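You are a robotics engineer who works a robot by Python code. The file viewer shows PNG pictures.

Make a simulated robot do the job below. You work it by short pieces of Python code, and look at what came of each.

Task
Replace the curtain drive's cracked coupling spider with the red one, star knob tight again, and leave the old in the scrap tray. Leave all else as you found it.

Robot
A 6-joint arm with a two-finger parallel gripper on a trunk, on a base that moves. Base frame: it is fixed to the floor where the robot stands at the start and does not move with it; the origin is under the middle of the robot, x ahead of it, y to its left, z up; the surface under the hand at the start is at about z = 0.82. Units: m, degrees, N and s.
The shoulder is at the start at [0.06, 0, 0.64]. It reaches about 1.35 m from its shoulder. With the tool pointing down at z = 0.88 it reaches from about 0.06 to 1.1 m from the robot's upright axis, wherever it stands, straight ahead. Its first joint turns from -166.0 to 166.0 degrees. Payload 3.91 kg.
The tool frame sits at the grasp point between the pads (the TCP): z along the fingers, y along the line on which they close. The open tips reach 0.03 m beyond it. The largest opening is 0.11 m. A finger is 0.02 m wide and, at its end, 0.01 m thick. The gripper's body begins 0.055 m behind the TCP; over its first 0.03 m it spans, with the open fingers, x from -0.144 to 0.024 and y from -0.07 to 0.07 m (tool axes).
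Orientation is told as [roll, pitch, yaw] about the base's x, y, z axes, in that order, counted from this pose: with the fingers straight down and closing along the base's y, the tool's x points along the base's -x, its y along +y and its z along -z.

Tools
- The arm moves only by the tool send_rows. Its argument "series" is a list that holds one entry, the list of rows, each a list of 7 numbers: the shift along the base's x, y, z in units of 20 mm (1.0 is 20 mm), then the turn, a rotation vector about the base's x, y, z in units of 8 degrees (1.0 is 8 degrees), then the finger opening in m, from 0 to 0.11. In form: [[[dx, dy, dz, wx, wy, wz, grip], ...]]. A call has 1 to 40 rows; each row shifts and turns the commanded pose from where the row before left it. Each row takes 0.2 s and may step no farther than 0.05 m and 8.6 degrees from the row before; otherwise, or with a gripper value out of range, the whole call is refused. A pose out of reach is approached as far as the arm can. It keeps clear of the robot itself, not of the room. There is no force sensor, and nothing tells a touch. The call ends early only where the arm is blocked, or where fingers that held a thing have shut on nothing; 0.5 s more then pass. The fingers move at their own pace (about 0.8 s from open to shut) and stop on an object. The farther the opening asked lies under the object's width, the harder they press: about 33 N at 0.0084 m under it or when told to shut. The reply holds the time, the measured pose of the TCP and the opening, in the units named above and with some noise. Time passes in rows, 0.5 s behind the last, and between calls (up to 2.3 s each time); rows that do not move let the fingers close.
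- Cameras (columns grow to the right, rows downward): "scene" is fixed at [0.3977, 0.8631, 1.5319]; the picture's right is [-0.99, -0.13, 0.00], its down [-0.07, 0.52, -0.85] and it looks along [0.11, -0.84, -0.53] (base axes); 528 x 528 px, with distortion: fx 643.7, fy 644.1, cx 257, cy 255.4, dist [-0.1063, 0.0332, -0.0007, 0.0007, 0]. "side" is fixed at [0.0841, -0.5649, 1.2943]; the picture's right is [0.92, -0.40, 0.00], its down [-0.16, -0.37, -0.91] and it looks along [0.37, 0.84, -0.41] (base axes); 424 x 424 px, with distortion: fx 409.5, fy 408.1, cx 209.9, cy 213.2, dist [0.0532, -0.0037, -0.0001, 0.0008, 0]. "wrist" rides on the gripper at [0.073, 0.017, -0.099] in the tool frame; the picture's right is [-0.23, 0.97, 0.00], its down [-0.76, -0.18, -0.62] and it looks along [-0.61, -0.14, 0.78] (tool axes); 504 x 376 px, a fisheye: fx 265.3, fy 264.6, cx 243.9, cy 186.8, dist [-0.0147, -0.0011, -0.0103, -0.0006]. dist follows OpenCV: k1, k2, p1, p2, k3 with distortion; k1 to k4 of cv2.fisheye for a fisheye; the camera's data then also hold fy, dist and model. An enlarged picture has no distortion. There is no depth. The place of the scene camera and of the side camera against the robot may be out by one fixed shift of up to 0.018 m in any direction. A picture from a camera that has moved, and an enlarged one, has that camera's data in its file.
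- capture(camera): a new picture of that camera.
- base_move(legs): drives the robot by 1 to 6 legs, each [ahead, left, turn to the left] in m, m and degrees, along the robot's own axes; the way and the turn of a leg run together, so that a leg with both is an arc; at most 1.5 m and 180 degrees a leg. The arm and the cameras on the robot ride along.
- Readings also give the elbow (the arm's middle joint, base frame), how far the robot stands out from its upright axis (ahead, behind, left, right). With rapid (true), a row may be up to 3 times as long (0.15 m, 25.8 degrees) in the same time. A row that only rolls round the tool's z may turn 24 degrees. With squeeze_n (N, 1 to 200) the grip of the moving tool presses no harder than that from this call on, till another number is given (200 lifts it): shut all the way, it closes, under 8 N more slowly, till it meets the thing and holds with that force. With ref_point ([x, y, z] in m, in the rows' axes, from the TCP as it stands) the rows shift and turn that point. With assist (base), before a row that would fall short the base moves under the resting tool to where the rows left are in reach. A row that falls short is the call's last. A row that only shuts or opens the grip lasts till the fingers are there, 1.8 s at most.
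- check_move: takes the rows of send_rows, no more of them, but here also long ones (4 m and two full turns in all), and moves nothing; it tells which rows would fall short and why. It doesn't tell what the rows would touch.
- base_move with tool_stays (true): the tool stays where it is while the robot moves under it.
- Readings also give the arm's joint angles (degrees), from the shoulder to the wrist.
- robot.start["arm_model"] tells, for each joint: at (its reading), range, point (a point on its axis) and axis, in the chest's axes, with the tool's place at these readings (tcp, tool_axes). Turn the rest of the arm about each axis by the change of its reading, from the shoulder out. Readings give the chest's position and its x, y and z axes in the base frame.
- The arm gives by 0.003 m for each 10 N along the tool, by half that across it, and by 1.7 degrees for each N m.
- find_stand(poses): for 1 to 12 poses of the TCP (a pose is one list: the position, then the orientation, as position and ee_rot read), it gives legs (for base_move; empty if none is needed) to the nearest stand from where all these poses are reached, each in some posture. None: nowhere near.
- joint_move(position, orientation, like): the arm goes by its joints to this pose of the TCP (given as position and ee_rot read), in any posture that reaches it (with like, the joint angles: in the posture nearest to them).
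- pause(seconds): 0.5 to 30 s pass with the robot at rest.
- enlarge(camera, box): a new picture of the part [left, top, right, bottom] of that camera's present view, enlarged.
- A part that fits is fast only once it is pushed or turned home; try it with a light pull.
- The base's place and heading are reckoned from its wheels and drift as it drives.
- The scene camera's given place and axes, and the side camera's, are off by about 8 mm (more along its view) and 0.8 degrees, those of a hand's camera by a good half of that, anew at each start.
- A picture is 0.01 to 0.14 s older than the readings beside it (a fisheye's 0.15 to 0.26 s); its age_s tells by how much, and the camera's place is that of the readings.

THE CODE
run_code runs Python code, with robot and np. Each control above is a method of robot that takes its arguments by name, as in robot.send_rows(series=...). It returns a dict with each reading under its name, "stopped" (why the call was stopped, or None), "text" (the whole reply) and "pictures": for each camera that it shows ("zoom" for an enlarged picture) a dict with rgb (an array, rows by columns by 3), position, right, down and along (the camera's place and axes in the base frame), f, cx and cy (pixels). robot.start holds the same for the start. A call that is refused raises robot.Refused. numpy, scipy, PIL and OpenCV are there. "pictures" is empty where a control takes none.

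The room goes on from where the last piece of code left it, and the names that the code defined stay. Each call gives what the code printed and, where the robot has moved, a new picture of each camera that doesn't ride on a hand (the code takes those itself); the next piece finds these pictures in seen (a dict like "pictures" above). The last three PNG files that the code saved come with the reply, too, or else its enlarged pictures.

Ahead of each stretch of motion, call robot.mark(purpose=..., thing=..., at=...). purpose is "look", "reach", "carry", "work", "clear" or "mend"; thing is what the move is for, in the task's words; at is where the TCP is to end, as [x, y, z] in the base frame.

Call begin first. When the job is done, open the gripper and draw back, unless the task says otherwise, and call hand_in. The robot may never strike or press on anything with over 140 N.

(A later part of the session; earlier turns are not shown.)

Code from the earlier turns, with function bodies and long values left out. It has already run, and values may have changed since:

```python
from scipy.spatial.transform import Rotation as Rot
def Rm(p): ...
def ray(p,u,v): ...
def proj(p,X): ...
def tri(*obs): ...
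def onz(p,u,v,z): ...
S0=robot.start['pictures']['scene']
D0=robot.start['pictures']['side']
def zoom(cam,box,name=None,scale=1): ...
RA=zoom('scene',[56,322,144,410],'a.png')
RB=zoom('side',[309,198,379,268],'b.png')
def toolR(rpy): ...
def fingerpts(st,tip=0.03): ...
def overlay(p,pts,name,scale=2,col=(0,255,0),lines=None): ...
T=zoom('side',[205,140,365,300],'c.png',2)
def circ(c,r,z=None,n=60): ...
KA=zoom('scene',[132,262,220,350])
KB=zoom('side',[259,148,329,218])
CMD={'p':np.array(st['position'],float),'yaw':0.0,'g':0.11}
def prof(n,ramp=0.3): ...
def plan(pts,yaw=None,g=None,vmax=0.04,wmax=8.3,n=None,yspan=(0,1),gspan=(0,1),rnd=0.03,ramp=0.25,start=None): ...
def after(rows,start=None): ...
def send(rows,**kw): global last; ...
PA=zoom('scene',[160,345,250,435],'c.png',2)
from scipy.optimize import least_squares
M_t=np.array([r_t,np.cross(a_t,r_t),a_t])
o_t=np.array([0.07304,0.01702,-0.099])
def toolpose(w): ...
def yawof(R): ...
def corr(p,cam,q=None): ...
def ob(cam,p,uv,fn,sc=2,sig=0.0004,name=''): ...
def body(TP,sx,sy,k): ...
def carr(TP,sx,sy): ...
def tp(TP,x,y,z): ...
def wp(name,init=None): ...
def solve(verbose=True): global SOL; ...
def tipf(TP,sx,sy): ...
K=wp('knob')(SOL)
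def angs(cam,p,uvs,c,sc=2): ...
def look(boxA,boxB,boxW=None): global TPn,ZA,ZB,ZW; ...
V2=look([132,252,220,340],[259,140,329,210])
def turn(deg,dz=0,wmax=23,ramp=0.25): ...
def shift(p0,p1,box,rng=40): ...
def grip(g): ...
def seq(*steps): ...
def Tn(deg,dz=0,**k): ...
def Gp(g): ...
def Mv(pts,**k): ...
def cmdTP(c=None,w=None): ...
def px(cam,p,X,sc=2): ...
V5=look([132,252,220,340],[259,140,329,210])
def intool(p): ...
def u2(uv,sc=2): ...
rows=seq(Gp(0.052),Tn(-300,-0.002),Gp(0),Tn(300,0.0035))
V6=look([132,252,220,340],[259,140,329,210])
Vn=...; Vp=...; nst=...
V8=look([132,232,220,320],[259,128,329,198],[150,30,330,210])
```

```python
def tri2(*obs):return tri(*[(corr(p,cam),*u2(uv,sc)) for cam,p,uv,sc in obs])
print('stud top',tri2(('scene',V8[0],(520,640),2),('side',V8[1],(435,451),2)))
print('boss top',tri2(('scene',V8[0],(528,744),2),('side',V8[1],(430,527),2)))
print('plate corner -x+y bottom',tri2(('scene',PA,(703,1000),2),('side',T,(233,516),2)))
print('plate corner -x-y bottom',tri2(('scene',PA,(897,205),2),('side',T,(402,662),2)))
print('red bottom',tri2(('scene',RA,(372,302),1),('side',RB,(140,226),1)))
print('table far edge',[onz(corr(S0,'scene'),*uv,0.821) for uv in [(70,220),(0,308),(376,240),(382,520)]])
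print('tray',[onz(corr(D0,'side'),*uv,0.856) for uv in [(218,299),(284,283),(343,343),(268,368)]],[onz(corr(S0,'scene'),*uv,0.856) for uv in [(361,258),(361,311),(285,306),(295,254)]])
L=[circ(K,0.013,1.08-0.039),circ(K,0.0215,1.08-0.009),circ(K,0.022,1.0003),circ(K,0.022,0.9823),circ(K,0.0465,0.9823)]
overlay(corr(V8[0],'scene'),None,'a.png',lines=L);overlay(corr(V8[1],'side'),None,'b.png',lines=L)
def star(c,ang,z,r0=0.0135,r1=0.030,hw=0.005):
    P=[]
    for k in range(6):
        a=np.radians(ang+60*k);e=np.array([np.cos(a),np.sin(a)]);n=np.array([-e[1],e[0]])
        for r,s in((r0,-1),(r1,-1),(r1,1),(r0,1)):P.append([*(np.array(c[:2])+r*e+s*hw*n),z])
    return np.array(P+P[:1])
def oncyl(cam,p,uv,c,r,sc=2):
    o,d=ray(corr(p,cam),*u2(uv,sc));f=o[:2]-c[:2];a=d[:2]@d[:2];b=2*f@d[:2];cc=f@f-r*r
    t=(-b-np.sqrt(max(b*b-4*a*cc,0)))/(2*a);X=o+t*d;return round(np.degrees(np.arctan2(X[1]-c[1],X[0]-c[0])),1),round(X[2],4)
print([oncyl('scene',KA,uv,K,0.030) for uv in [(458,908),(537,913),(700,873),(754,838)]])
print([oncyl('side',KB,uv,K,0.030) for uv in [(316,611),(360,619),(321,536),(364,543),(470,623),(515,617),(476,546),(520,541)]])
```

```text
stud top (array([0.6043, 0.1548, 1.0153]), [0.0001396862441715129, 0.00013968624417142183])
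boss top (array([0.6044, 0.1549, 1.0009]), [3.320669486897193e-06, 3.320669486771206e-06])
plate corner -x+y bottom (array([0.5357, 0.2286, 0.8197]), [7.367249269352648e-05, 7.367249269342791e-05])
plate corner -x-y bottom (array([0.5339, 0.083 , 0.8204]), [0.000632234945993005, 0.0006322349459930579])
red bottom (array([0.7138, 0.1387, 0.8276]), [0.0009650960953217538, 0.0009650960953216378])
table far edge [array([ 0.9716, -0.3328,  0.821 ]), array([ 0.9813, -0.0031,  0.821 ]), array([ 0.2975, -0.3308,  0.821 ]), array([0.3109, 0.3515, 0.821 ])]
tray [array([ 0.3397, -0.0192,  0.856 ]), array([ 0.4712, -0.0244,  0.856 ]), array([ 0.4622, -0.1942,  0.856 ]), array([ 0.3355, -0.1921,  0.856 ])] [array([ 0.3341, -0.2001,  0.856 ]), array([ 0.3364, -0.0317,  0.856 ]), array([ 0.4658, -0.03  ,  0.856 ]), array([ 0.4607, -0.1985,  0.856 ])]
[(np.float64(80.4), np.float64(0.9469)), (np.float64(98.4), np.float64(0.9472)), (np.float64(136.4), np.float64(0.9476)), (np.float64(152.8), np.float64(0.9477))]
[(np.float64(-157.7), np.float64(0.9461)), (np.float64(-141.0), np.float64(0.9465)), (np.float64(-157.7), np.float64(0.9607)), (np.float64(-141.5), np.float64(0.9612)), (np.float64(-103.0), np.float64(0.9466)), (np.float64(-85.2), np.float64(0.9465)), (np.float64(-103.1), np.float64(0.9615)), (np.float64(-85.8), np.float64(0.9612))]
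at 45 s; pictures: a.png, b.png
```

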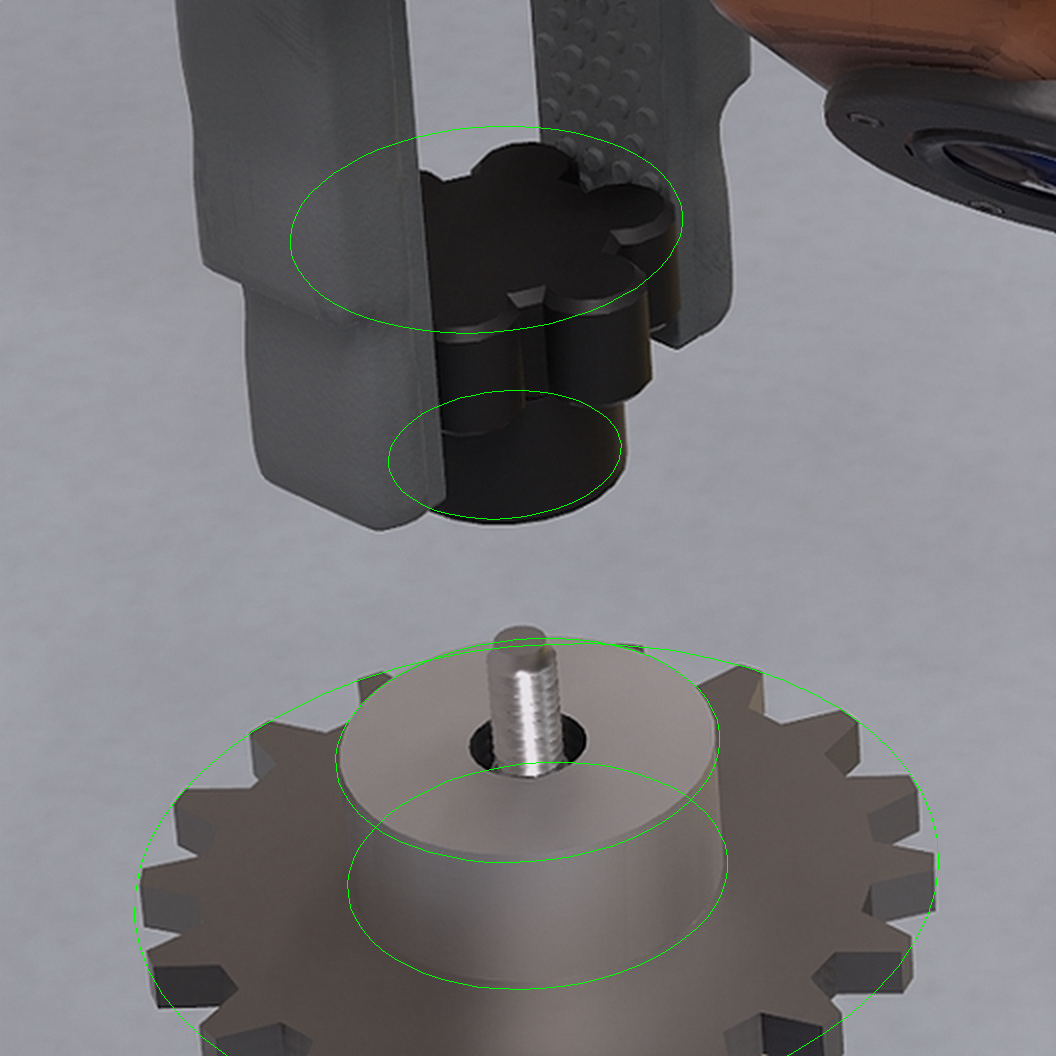

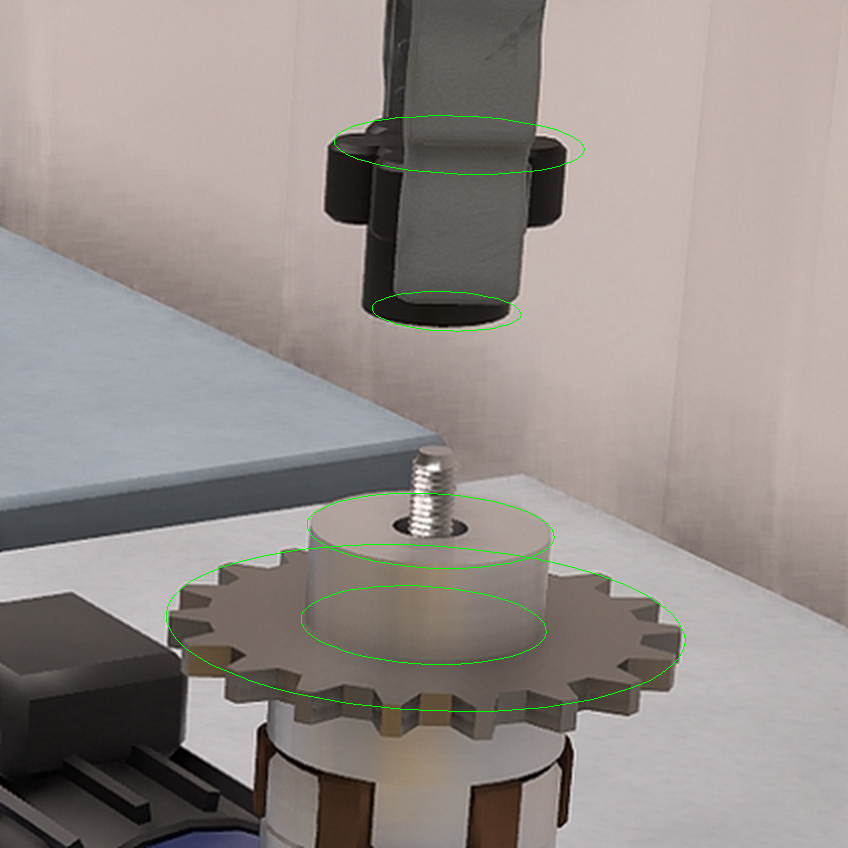

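```python
KP=np.array([0.44,0.10])
robot.mark(purpose='carry',thing='star knob',at=[*KP,0.8585])
rows=seq(Mv([[*KP,1.07],[*KP,0.864]],rnd=0.10,vmax=0.045,ramp=0.3),Mv([[*KP,0.8585]],n=2))
send(rows)
def boxat(cam,X,s):
    u,v=proj(corr({'scene':S0,'side':D0}[cam],cam),X)[0];n=528 if cam=='scene' else 424
    l=int(np.clip(u-s/2,0,n-s));t=int(np.clip(v-s/2,0,n-s));return [l,t,l+s,t+s]
def lookat(X,sa=88,sb=70,w=None):return look(boxat('scene',X,sa),boxat('side',X,sb),w or [150,30,330,210])
V9=lookat([*KP,0.84])
L=[circ([*KP,0],0.013,0.820)]
overlay(corr(V9[0],'scene'),None,'a.png',lines=L);overlay(corr(V9[1],'side'),None,'b.png',lines=L)
```

```text
t 47.4 n 13 cmd [0.44   0.1    0.8585] 150.0 | pos [0.4405, 0.1013, 0.8568] [-0.1, 0.1, 150.0] w 0.0363 J7 -135.1 stop None
tool [0.4397 0.1022 0.8591] 150.02 [ 0.0007  0.0015 -1.    ]
at 47 s; pictures: scene, side, c.png, a.png, b.png
```

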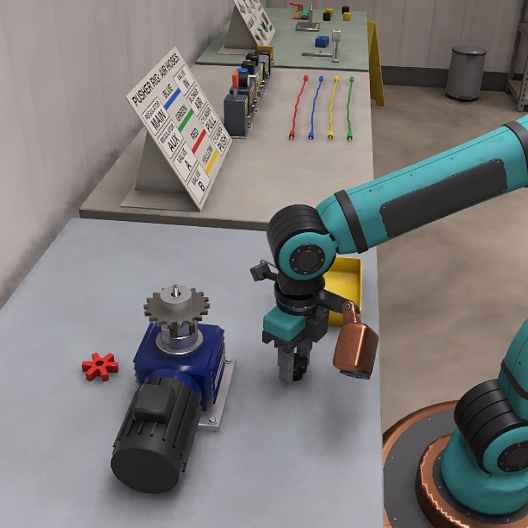

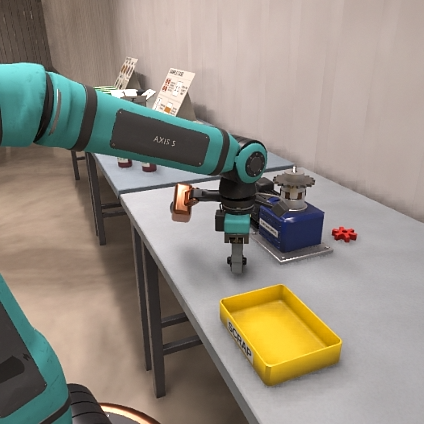

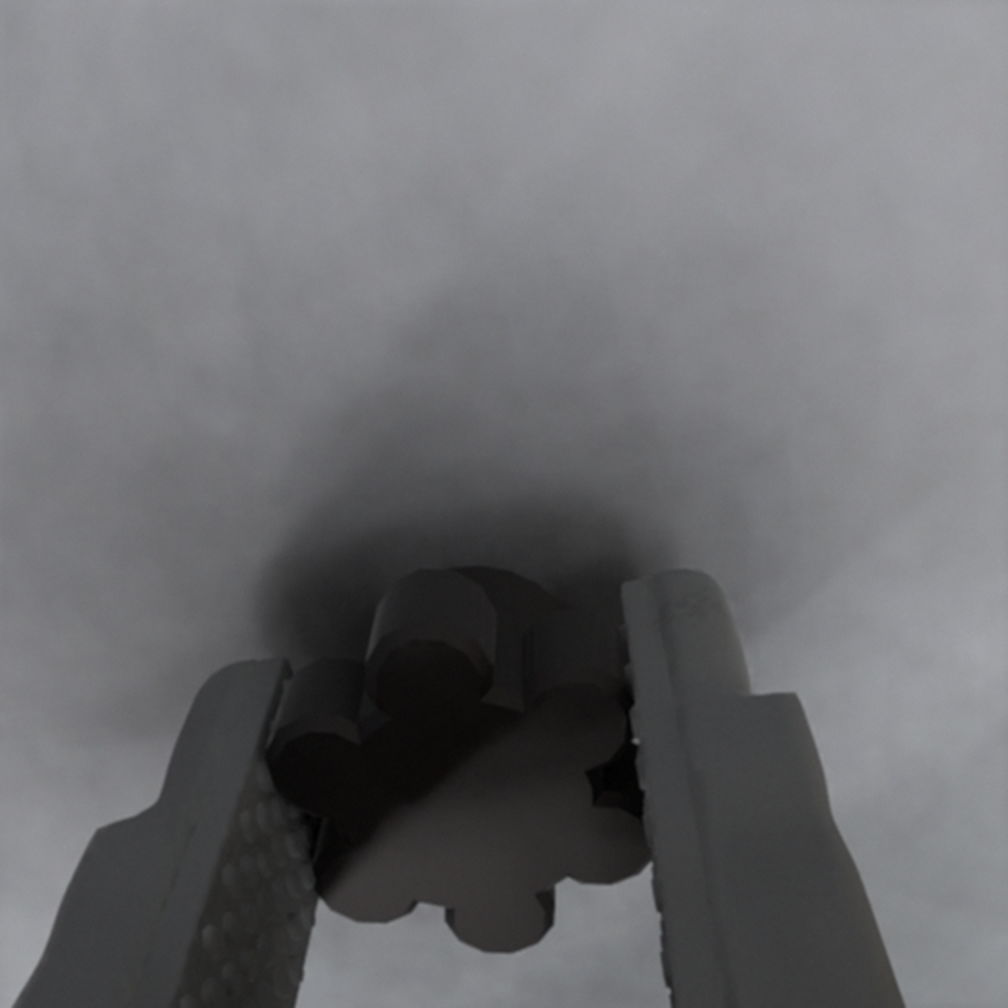

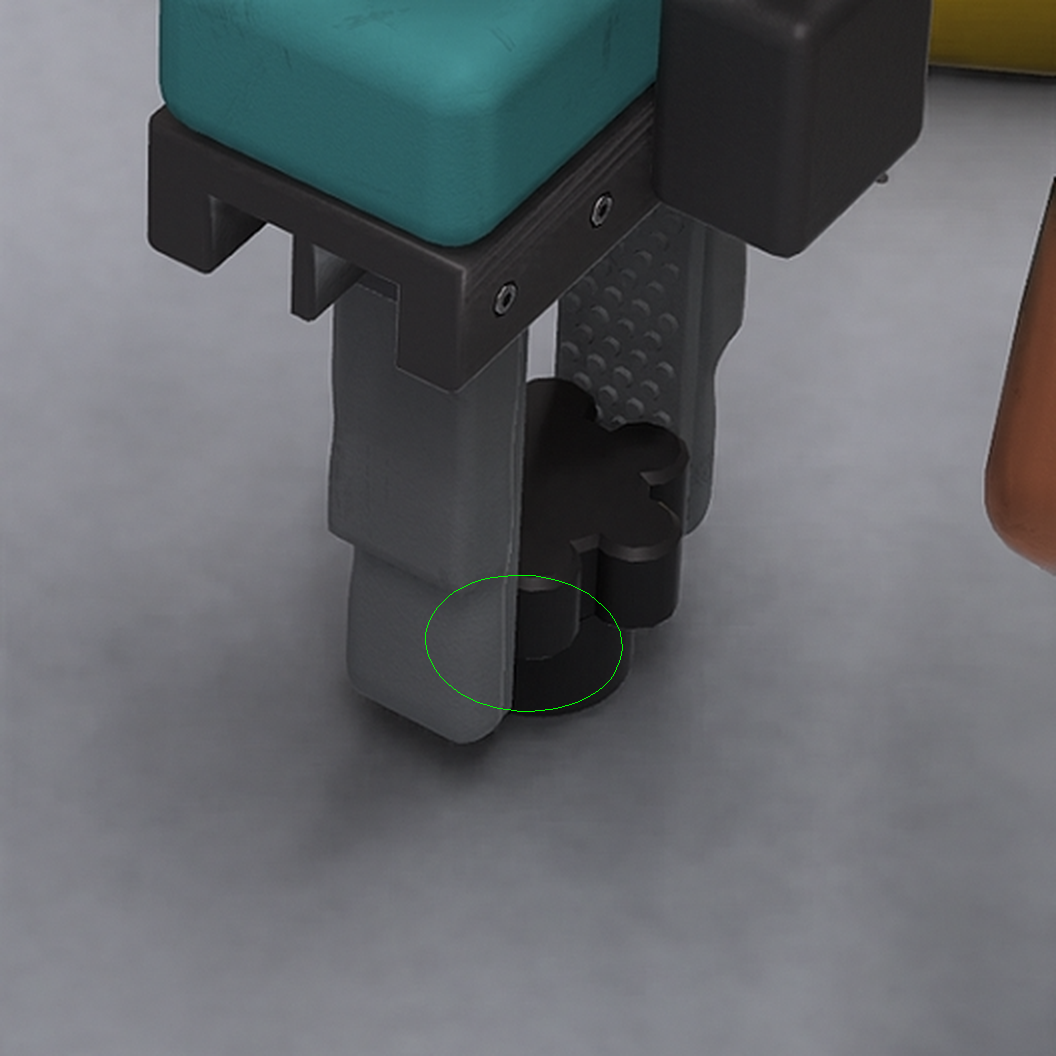

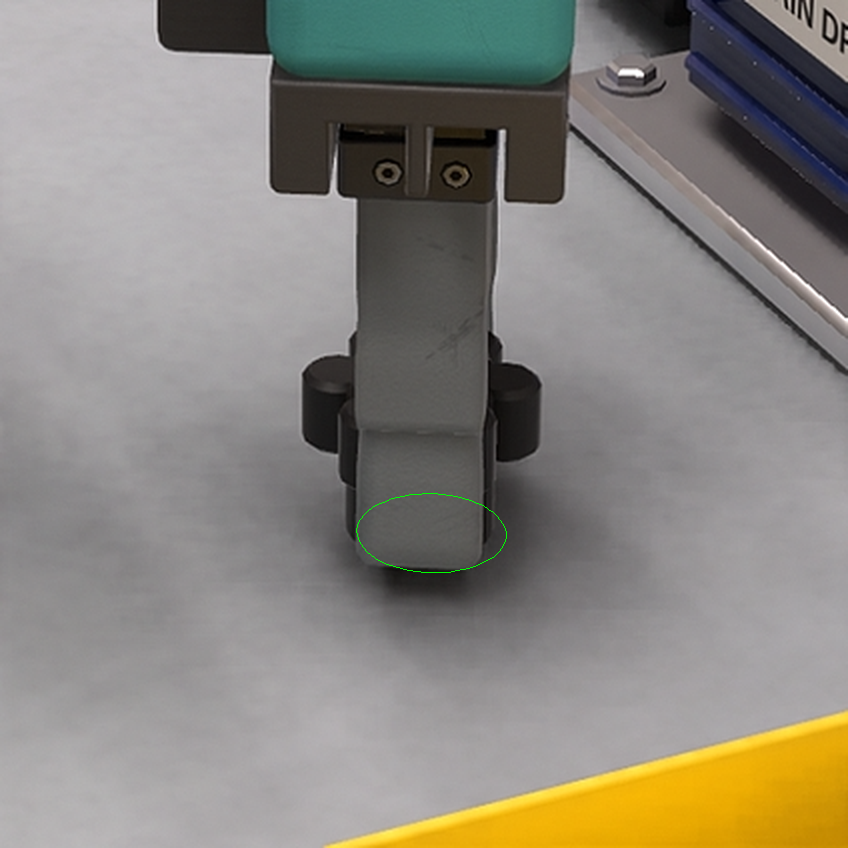

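```python
robot.mark(purpose='clear',thing='star knob',at=[*KP,0.8585])
send(grip(0.062))
robot.mark(purpose='reach',thing='sprocket hub of the coupling',at=[K[0],K[1],1.0155])
rows=seq(Mv([[*KP,1.0],[0.52,0.127,1.085],[K[0],K[1],1.085],[K[0],K[1],1.0155]],yaw=60,g=0.066,yspan=(0.1,0.92),rnd=0.06,vmax=0.045,ramp=0.25));print(len(rows))
send(rows)
V10=lookat([K[0],K[1],0.99])
```

```text
t 47.9 n 1 cmd [0.44   0.1    0.8585] 150.0 | pos [0.4403, 0.1013, 0.8561] [-0.1, 0.0, 150.0] w 0.0625 J7 -135.2 stop None
17
t 51.8 n 17 cmd [0.6044 0.1549 1.0155] 60.0 | pos [0.6038, 0.1575, 1.0151] [0.0, 0.2, 60.1] w 0.0653 J7 -44.0 stop None
tool [0.6038 0.1572 1.0157] 60.15 [ 0.0005 -0.001  -1.    ]
at 52 s; pictures: scene, side, a.png, b.png, c.png
```

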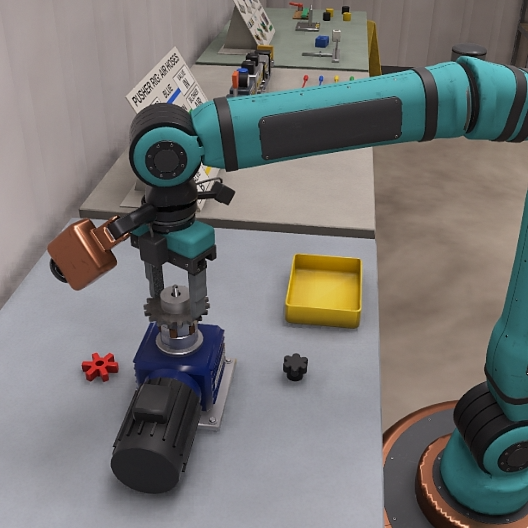

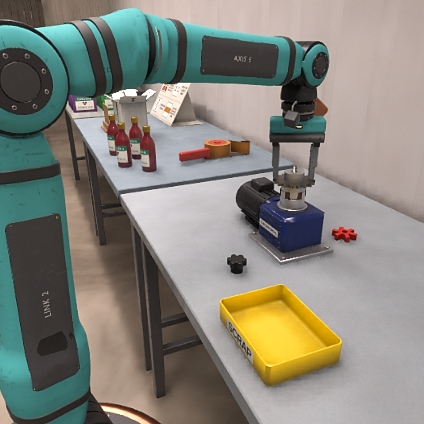

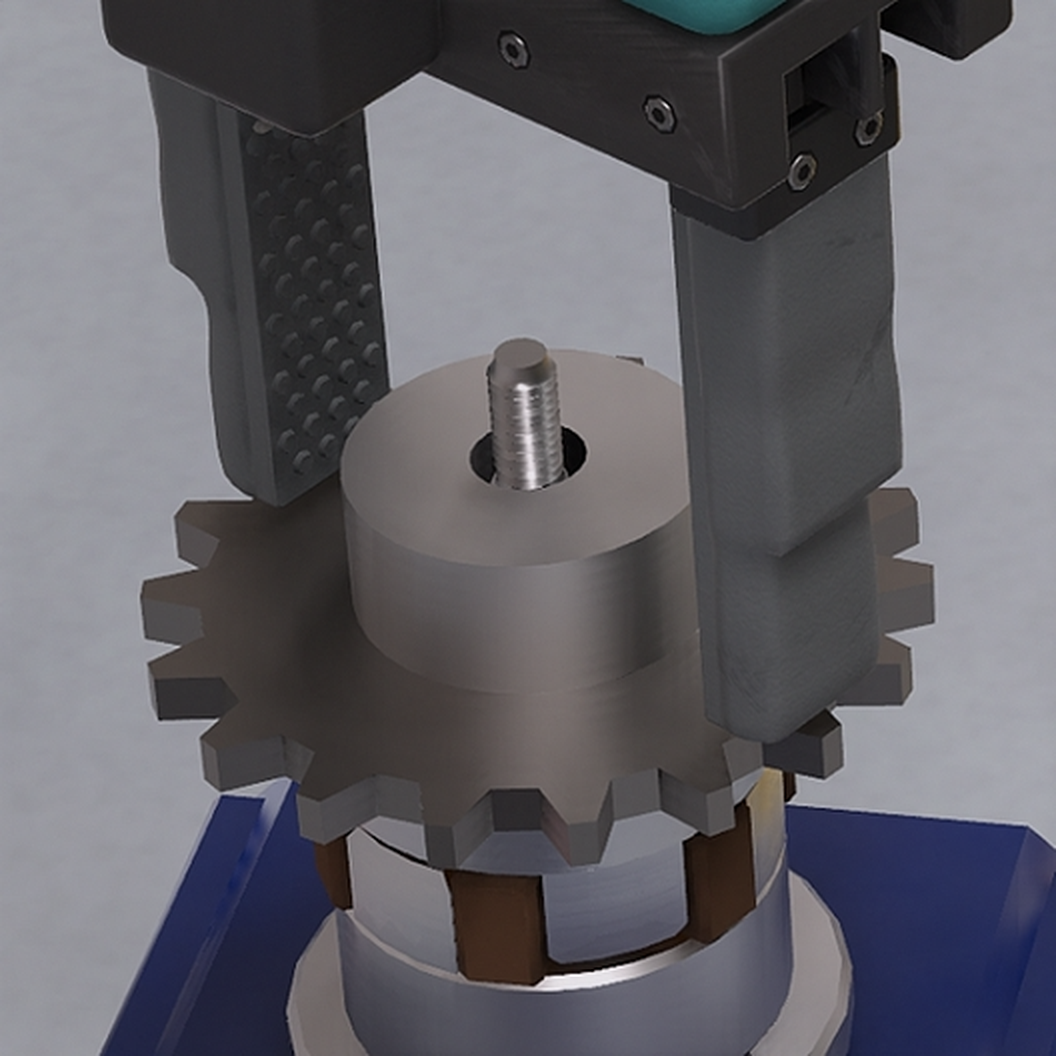

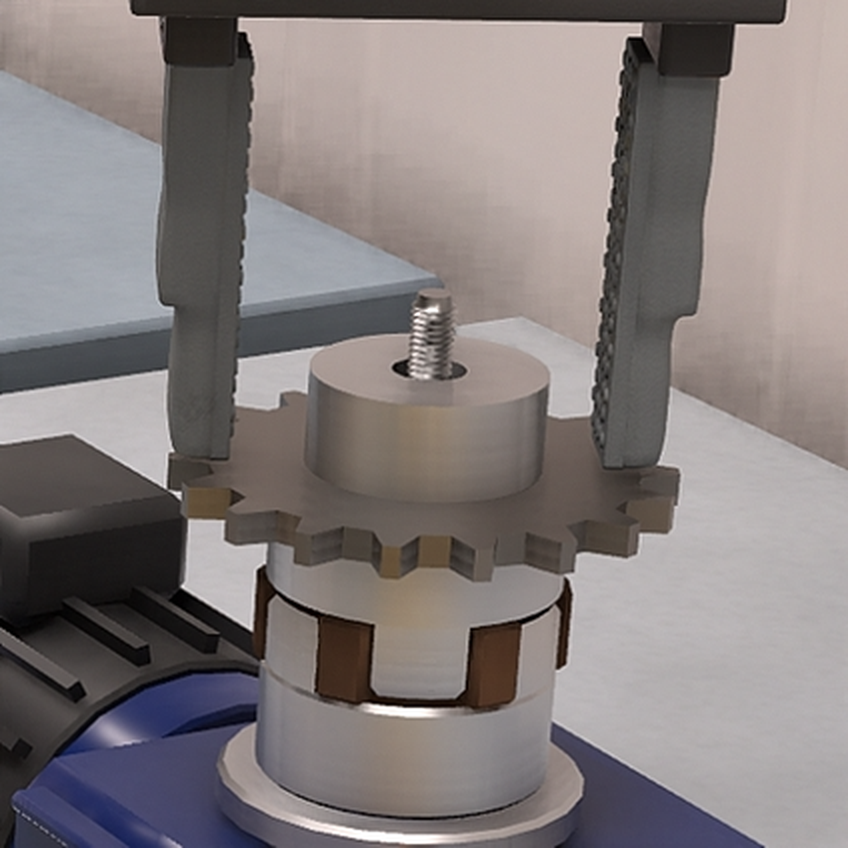

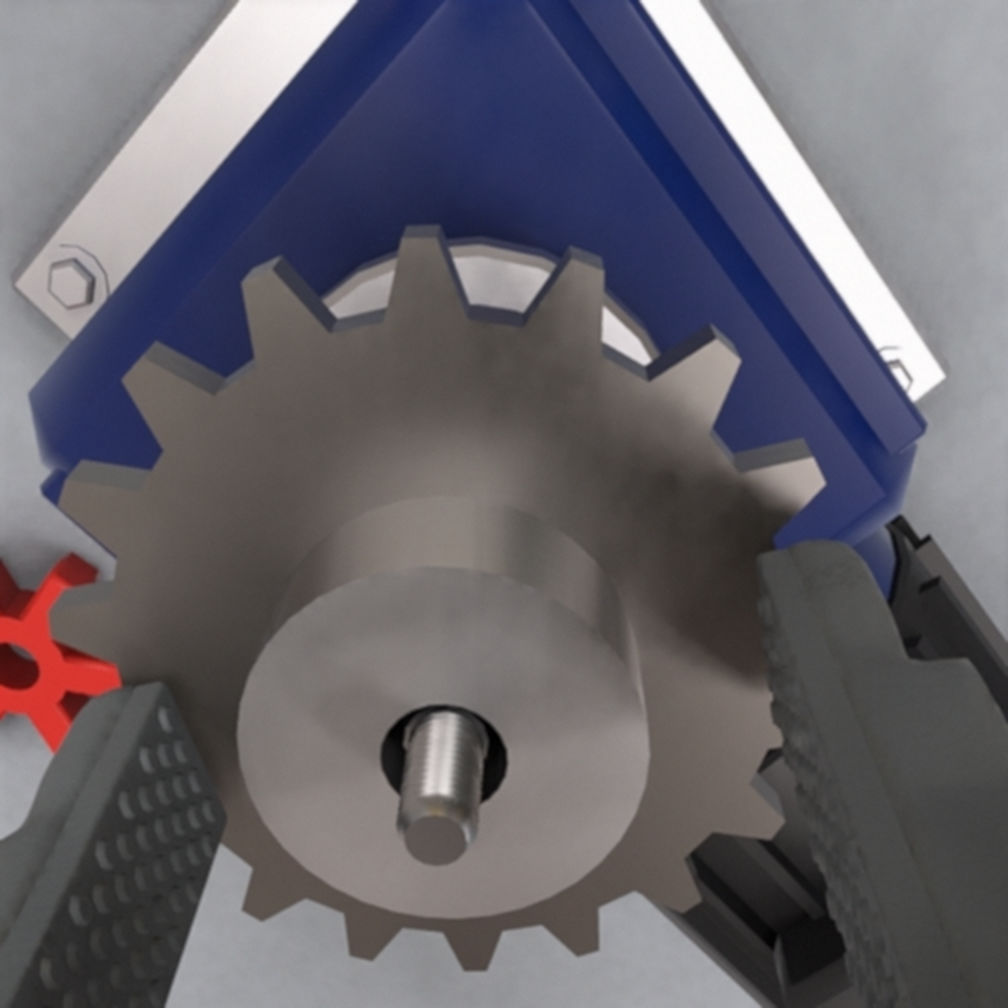

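```python
STUD=np.array([0.6044,0.1549,1.0153])
def fithand(fixed,wrist,w,c=None):
    """fixed: (cam,pic,uv,fn(TP)); wrist: (pic,uv,world point)"""
    c=c or CMD
    def TPx(x):return (c['p']+x[:3]*1e-3,Rot.from_rotvec(np.radians(x[3:])).as_matrix()@toolR([0,0,c['yaw']]),w)
    F=[(ray(corr(p,cam),*u2(uv)),fn) for cam,p,uv,fn in fixed];Wv=[(ray(intool(p),*u2(uv)),X) for p,uv,X in wrist]
    def res(x):
        TP=TPx(x);o=[]
        for (a,d),fn in F:v=fn(TP)(SOL)-a;o.append((v-d*(v@d))/3e-4)
        for (a,d),X in Wv:v=TP[1].T@(X-TP[0])-a;o.append((v-d*(v@d))/(2.5e-3*np.linalg.norm(v)))
        return np.r_[np.concatenate(o),x[:3]/5,x[3:]/0.25]
    r=least_squares(res,np.zeros(6));print('hand - cmd (mm,deg)',r.x.round(2),'max res',np.abs(r.fun).max().round(1));return TPx(r.x)
tp10=fithand([('scene',V10[0],(513,49),lambda T:body(T,-1,1,1)),('scene',V10[0],(659,113),lambda T:body(T,-1,1,2)),('scene',V10[0],(803,172),lambda T:carr(T,-1,1)),('scene',V10[0],(278,509),lambda T:tipf(T,-1,-1)),('side',V10[1],(227,459),lambda T:tipf(T,1,1)),('side',V10[1],(604,469),lambda T:tipf(T,1,-1))],
 [(V10[2],(435,840),STUD),(V10[2],(444,759),np.array([0.6044,0.1549,1.0009])),(V10[2],(67,284),wp('bC')(SOL))],0.0655)
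print(tp10[0])
print(onz(intool(V10[2]),*u2((435,840)),0.0002))
```

```text
hand - cmd (mm,deg) [-1.42  2.18  0.43  0.01 -0.07  0.08] max res 1.3
[0.603  0.1571 1.0159]
[ 0.0019 -0.002   0.0002]
at 52 s; pictures: none, as the robot has not moved
```

```python
CMD['p']=tp10[0].copy()
send(seq(Mv([[K[0],K[1],1.0152]],g=0.056,n=2),Gp(0)))
V11=lookat([K[0],K[1],0.99])
robot.mark(purpose='carry',thing='sprocket hub of the coupling',at=[0.43,0.25,0.888])
send(plan([[K[0],K[1],1.105]],vmax=0.015,ramp=0.35))
V12=lookat([K[0],K[1],1.01],130,90)
```

```text
t 52.8 n 3 cmd [0.6044 0.1549 1.0152] 60.0 | pos [0.6067, 0.1538, 1.0136] [0.0, 0.2, 59.9] w 0.0408 J7 -43.9 stop None
tool [0.6049 0.1553 1.0156] 59.94 [-0.0014 -0.0024 -1.    ]
t 55.2 n 9 cmd [0.6044 0.1549 1.105 ] 60.0 | pos [0.6074, 0.1539, 1.1048] [0.0, 0.2, 59.9] w 0.0397 J7 -44.0 stop None
tool [0.6061 0.1545 1.1052] 59.75 [-0.001  -0.0028 -1.    ]
at 55 s; pictures: scene, side, a.png, b.png, c.png
```

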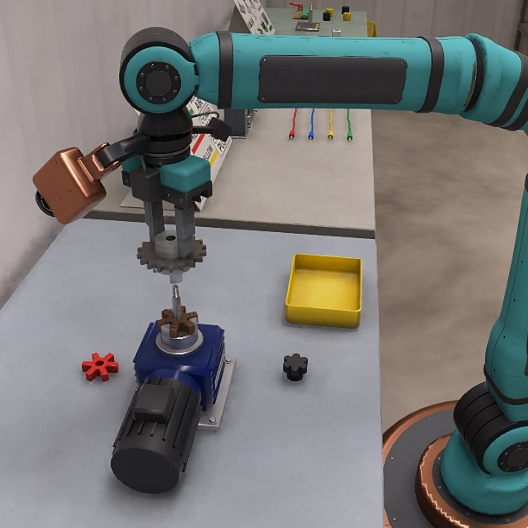

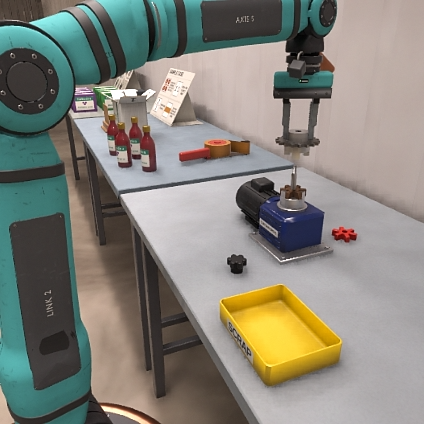

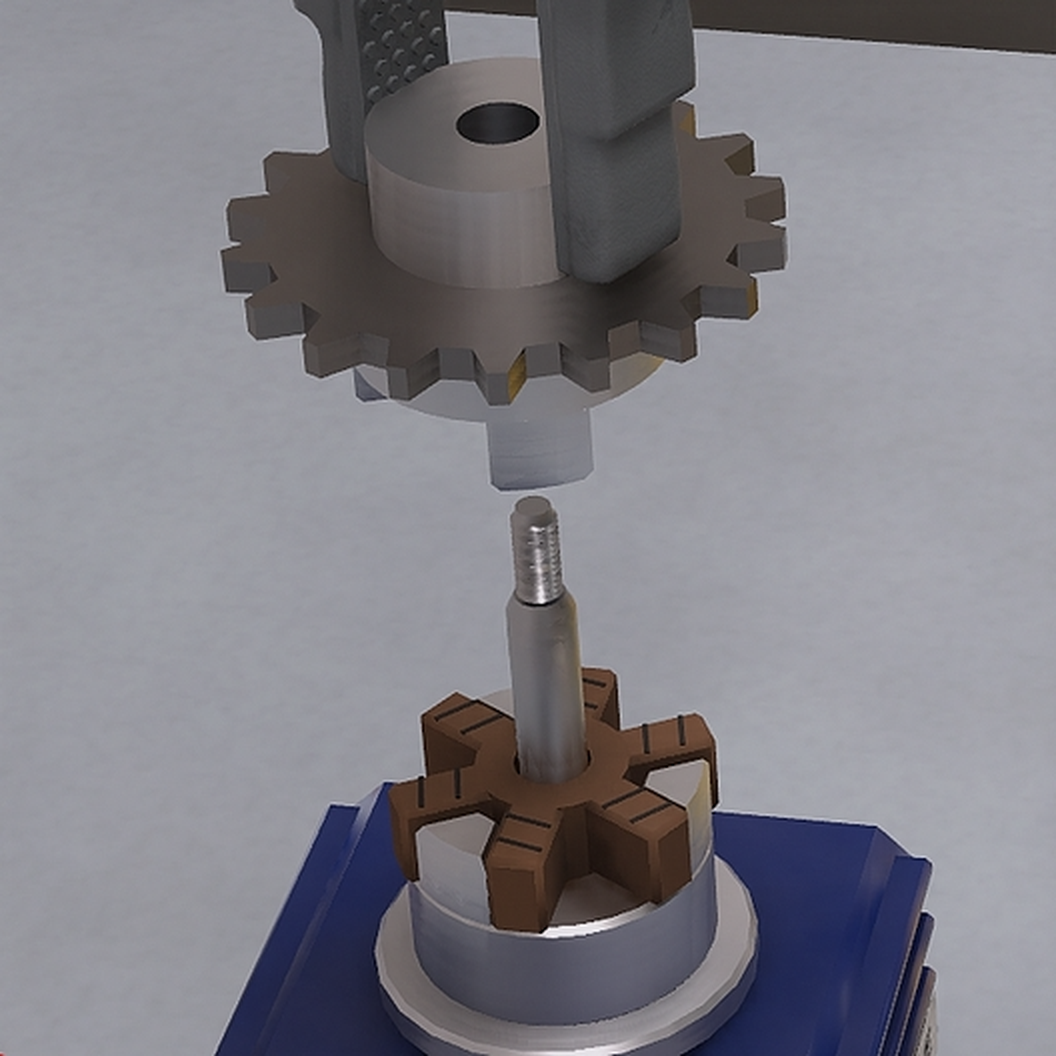

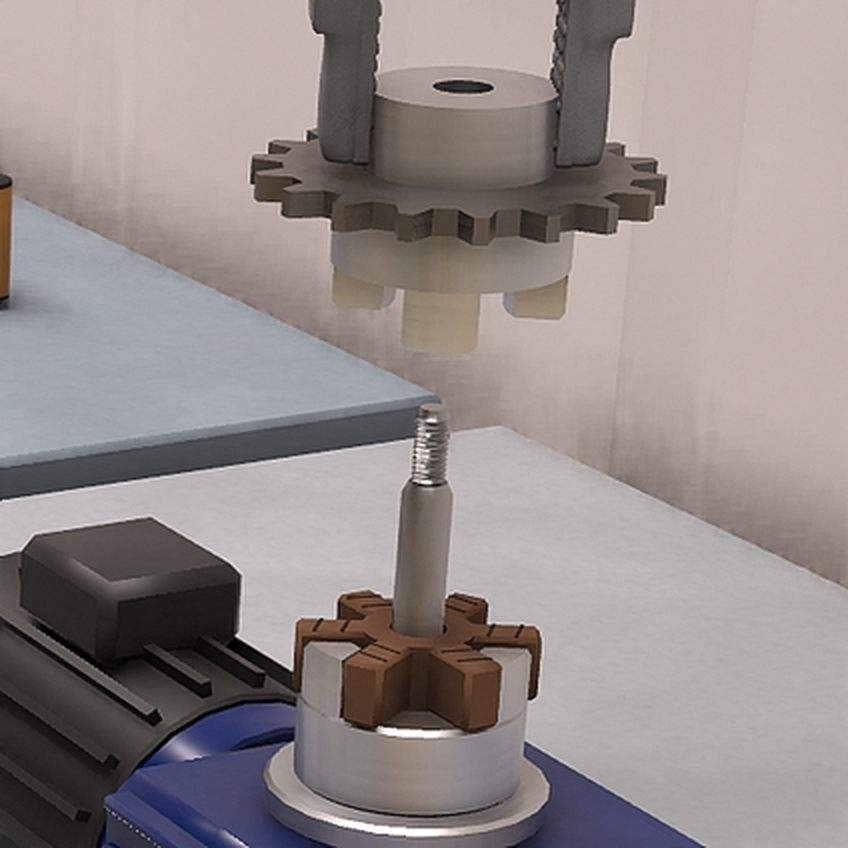

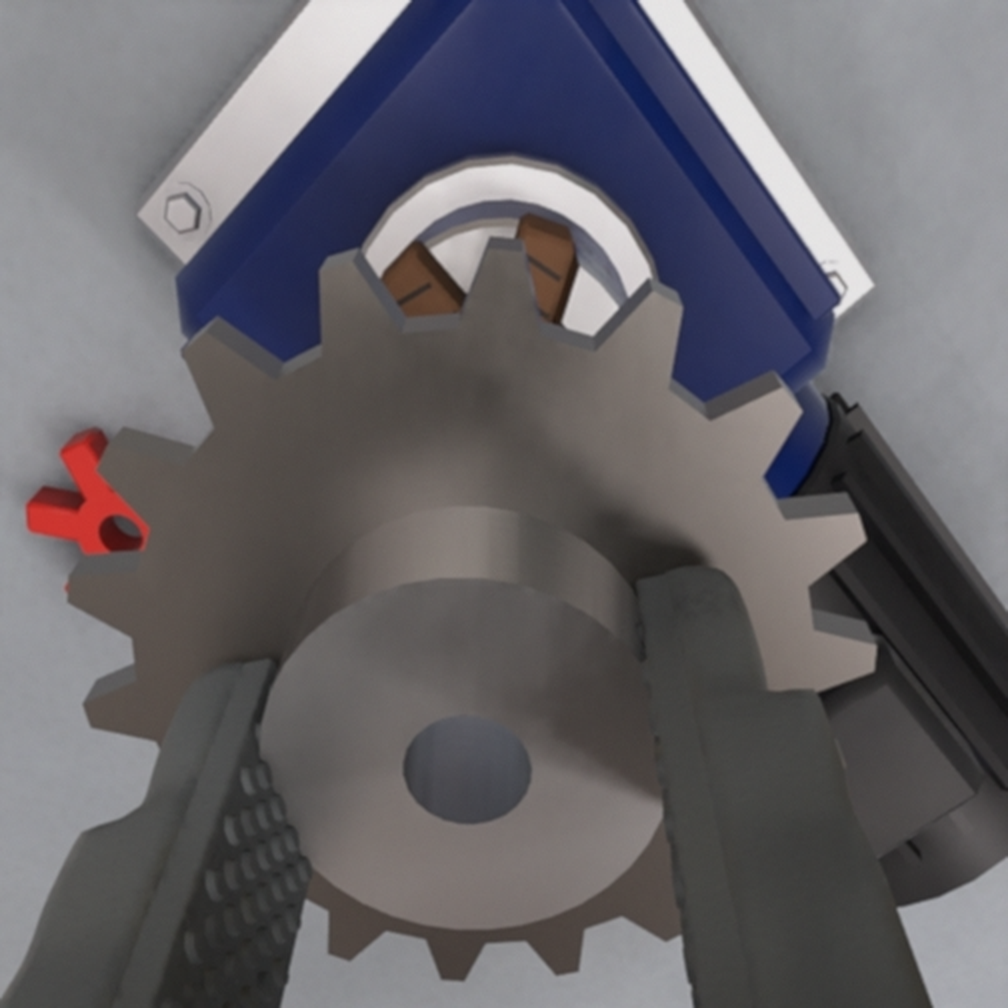

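```python
hb,e=tri2(('scene',V12[0],(498,122),2),('side',V12[1],(463,87),2));print('bore top',hb,e)
print([oncyl('scene',V12[0],uv,hb,0.027) for uv in [(487,422),(589,408),(500,491),(586,481)]],[oncyl('side',V12[1],uv,hb,0.027) for uv in [(403,292),(480,294),(440,355)]])
HP=np.array([0.42,0.24])
robot.mark(purpose='carry',thing='sprocket hub of the coupling',at=[*HP,0.887])
send(seq(Mv([[*HP,1.095],[*HP,0.893]],rnd=0.09,vmax=0.04,ramp=0.3),Mv([[*HP,0.887]],n=2)))
V13=lookat([*HP,0.855],110,80)
```

```text
bore top [0.6053 0.1538 1.09  ] [0.00021782084347442594, 0.0002178208434745626]
[(np.float64(93.5), np.float64(1.05)), (np.float64(129.2), np.float64(1.05)), (np.float64(96.0), np.float64(1.0365)), (np.float64(126.1), np.float64(1.0361))] [(np.float64(-147.1), np.float64(1.0491)), (np.float64(-110.9), np.float64(1.0497)), (np.float64(-127.4), np.float64(1.0357))]
t 58.6 n 15 cmd [0.42  0.24  0.887] 60.0 | pos [0.4216, 0.2382, 0.8885] [0.0, 0.2, 60.0] w 0.0397 J7 -26.3 stop None
tool [0.4205 0.24   0.8883] 59.77 [-0.001   0.0008 -1.    ]
at 59 s; pictures: scene, side, a.png, b.png, c.png
```

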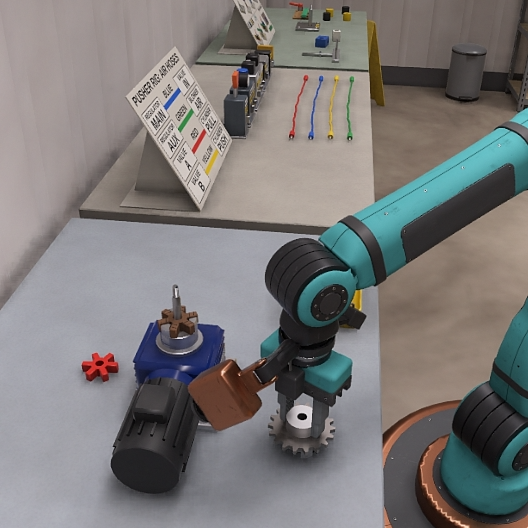

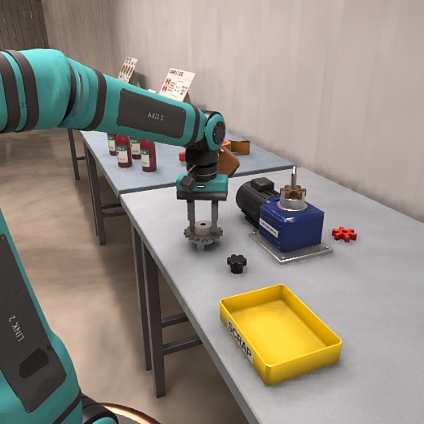

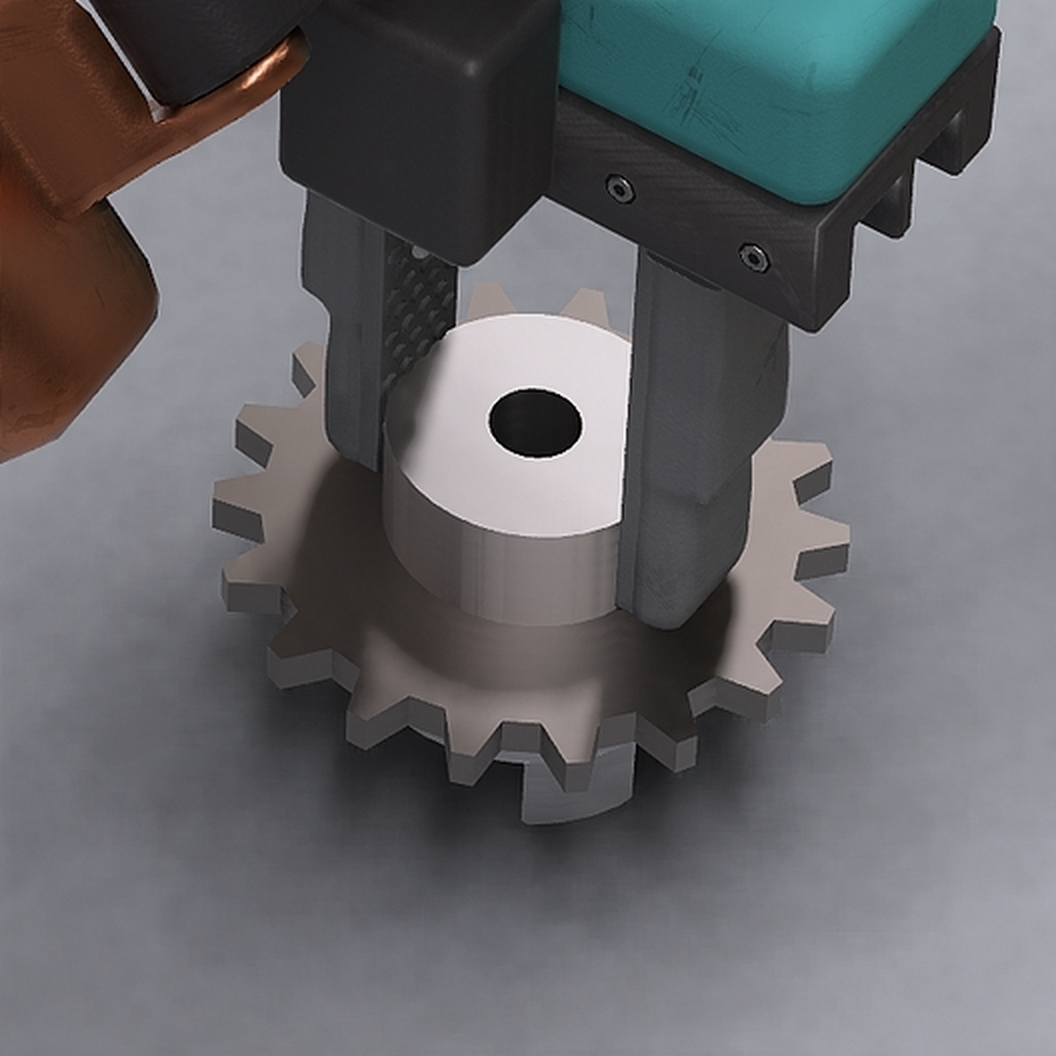

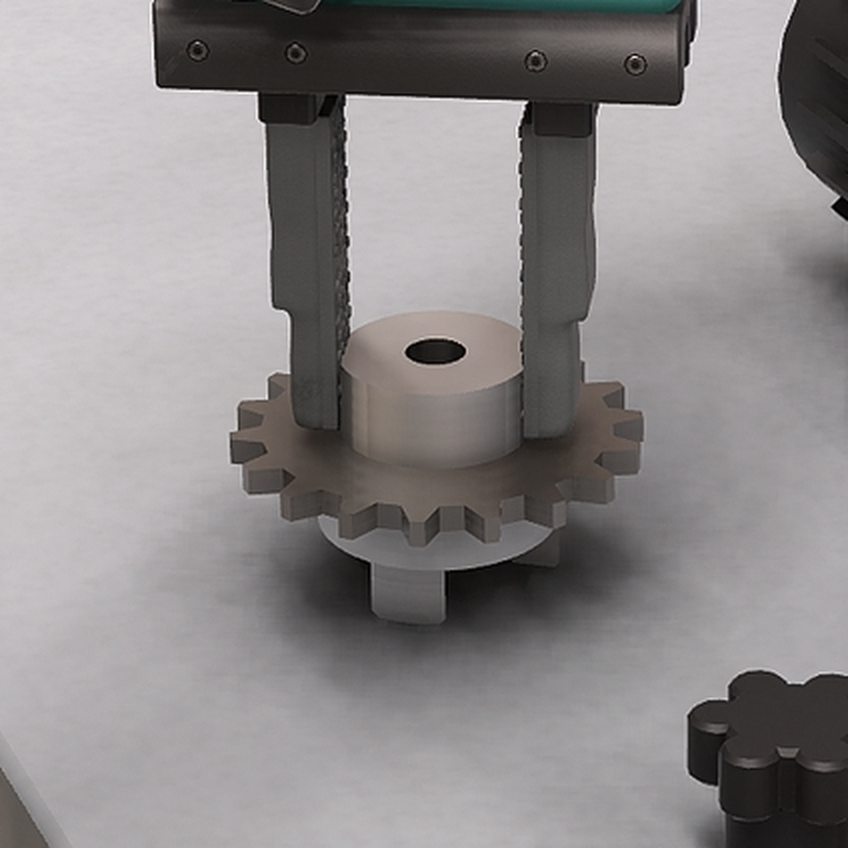

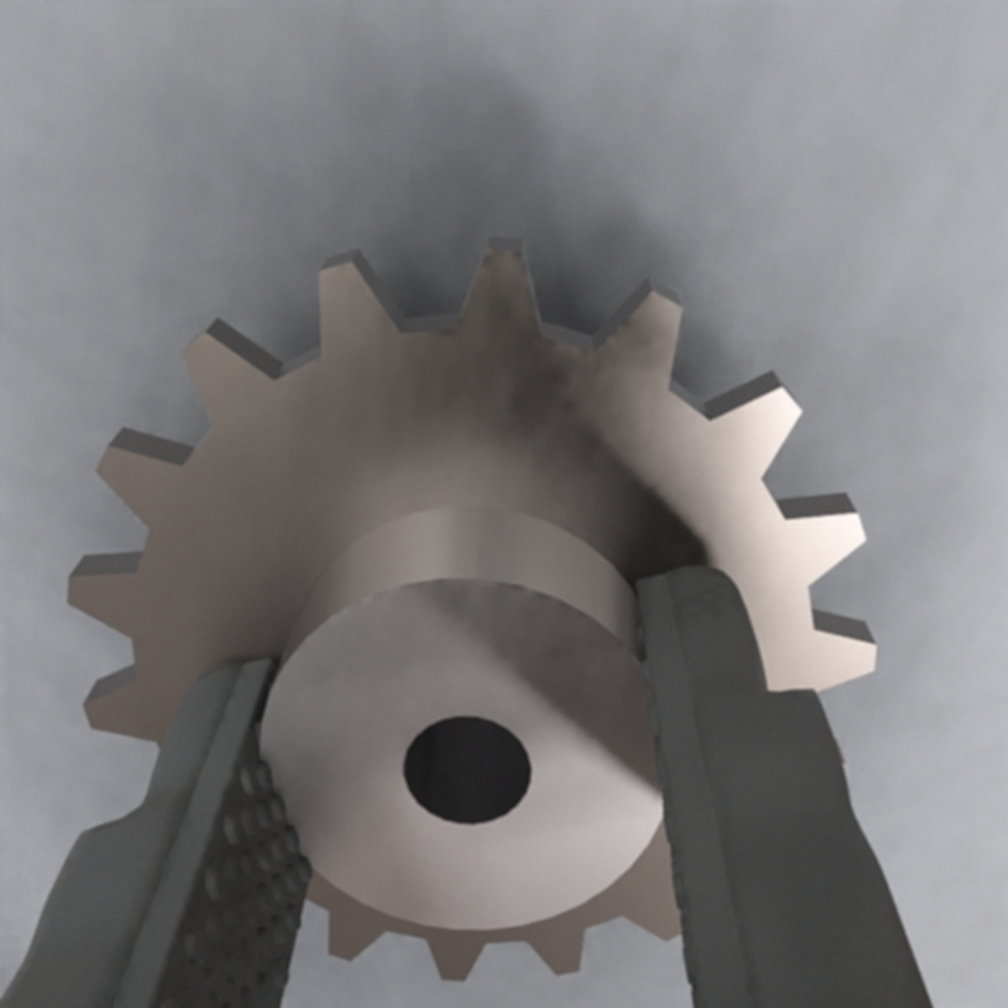

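```python
hb,e=tri2(('scene',V13[0],(535,423),2),('side',V13[1],(435.5,351),2));print('bore top',hb,e)
assert hb[2]<0.877
robot.mark(purpose='clear',thing='sprocket hub of the coupling',at=[*HP,0.888])
send(grip(0.066))
CMD['p']=CMD['p']+np.array([0.0007,-0.0007,0])
robot.mark(purpose='reach',thing='cracked coupling spider',at=[K[0],K[1],0.977])
rows=seq(Mv([[*HP,1.01],[0.51,0.198,1.085],[K[0],K[1],1.085],[K[0],K[1],0.977]],yaw=59.3,g=0.082,gspan=(0,0.5),rnd=0.06,vmax=0.045,ramp=0.3));print(len(rows))
send(rows)
V14=lookat([K[0],K[1],0.975])
```

```text
bore top [0.4204 0.2389 0.8743] [8.539968226045573e-05, 8.539968226036143e-05]
t 59.2 n 1 cmd [0.42  0.24  0.887] 60.0 | pos [0.4198, 0.2393, 0.8866] [0.2, 0.3, 59.9] w 0.0652 J7 -26.2 stop None
13
t 62.3 n 13 cmd [0.6044 0.1549 0.977 ] 59.3 | pos [0.6045, 0.1553, 0.977] [-0.2, 0.2, 59.3] w 0.0803 J7 -43.4 stop None
tool [0.6054 0.1538 0.9763] 59.35 [ 0.0029 -0.002  -1.    ]
at 62 s; pictures: scene, side, a.png, b.png, c.png
```

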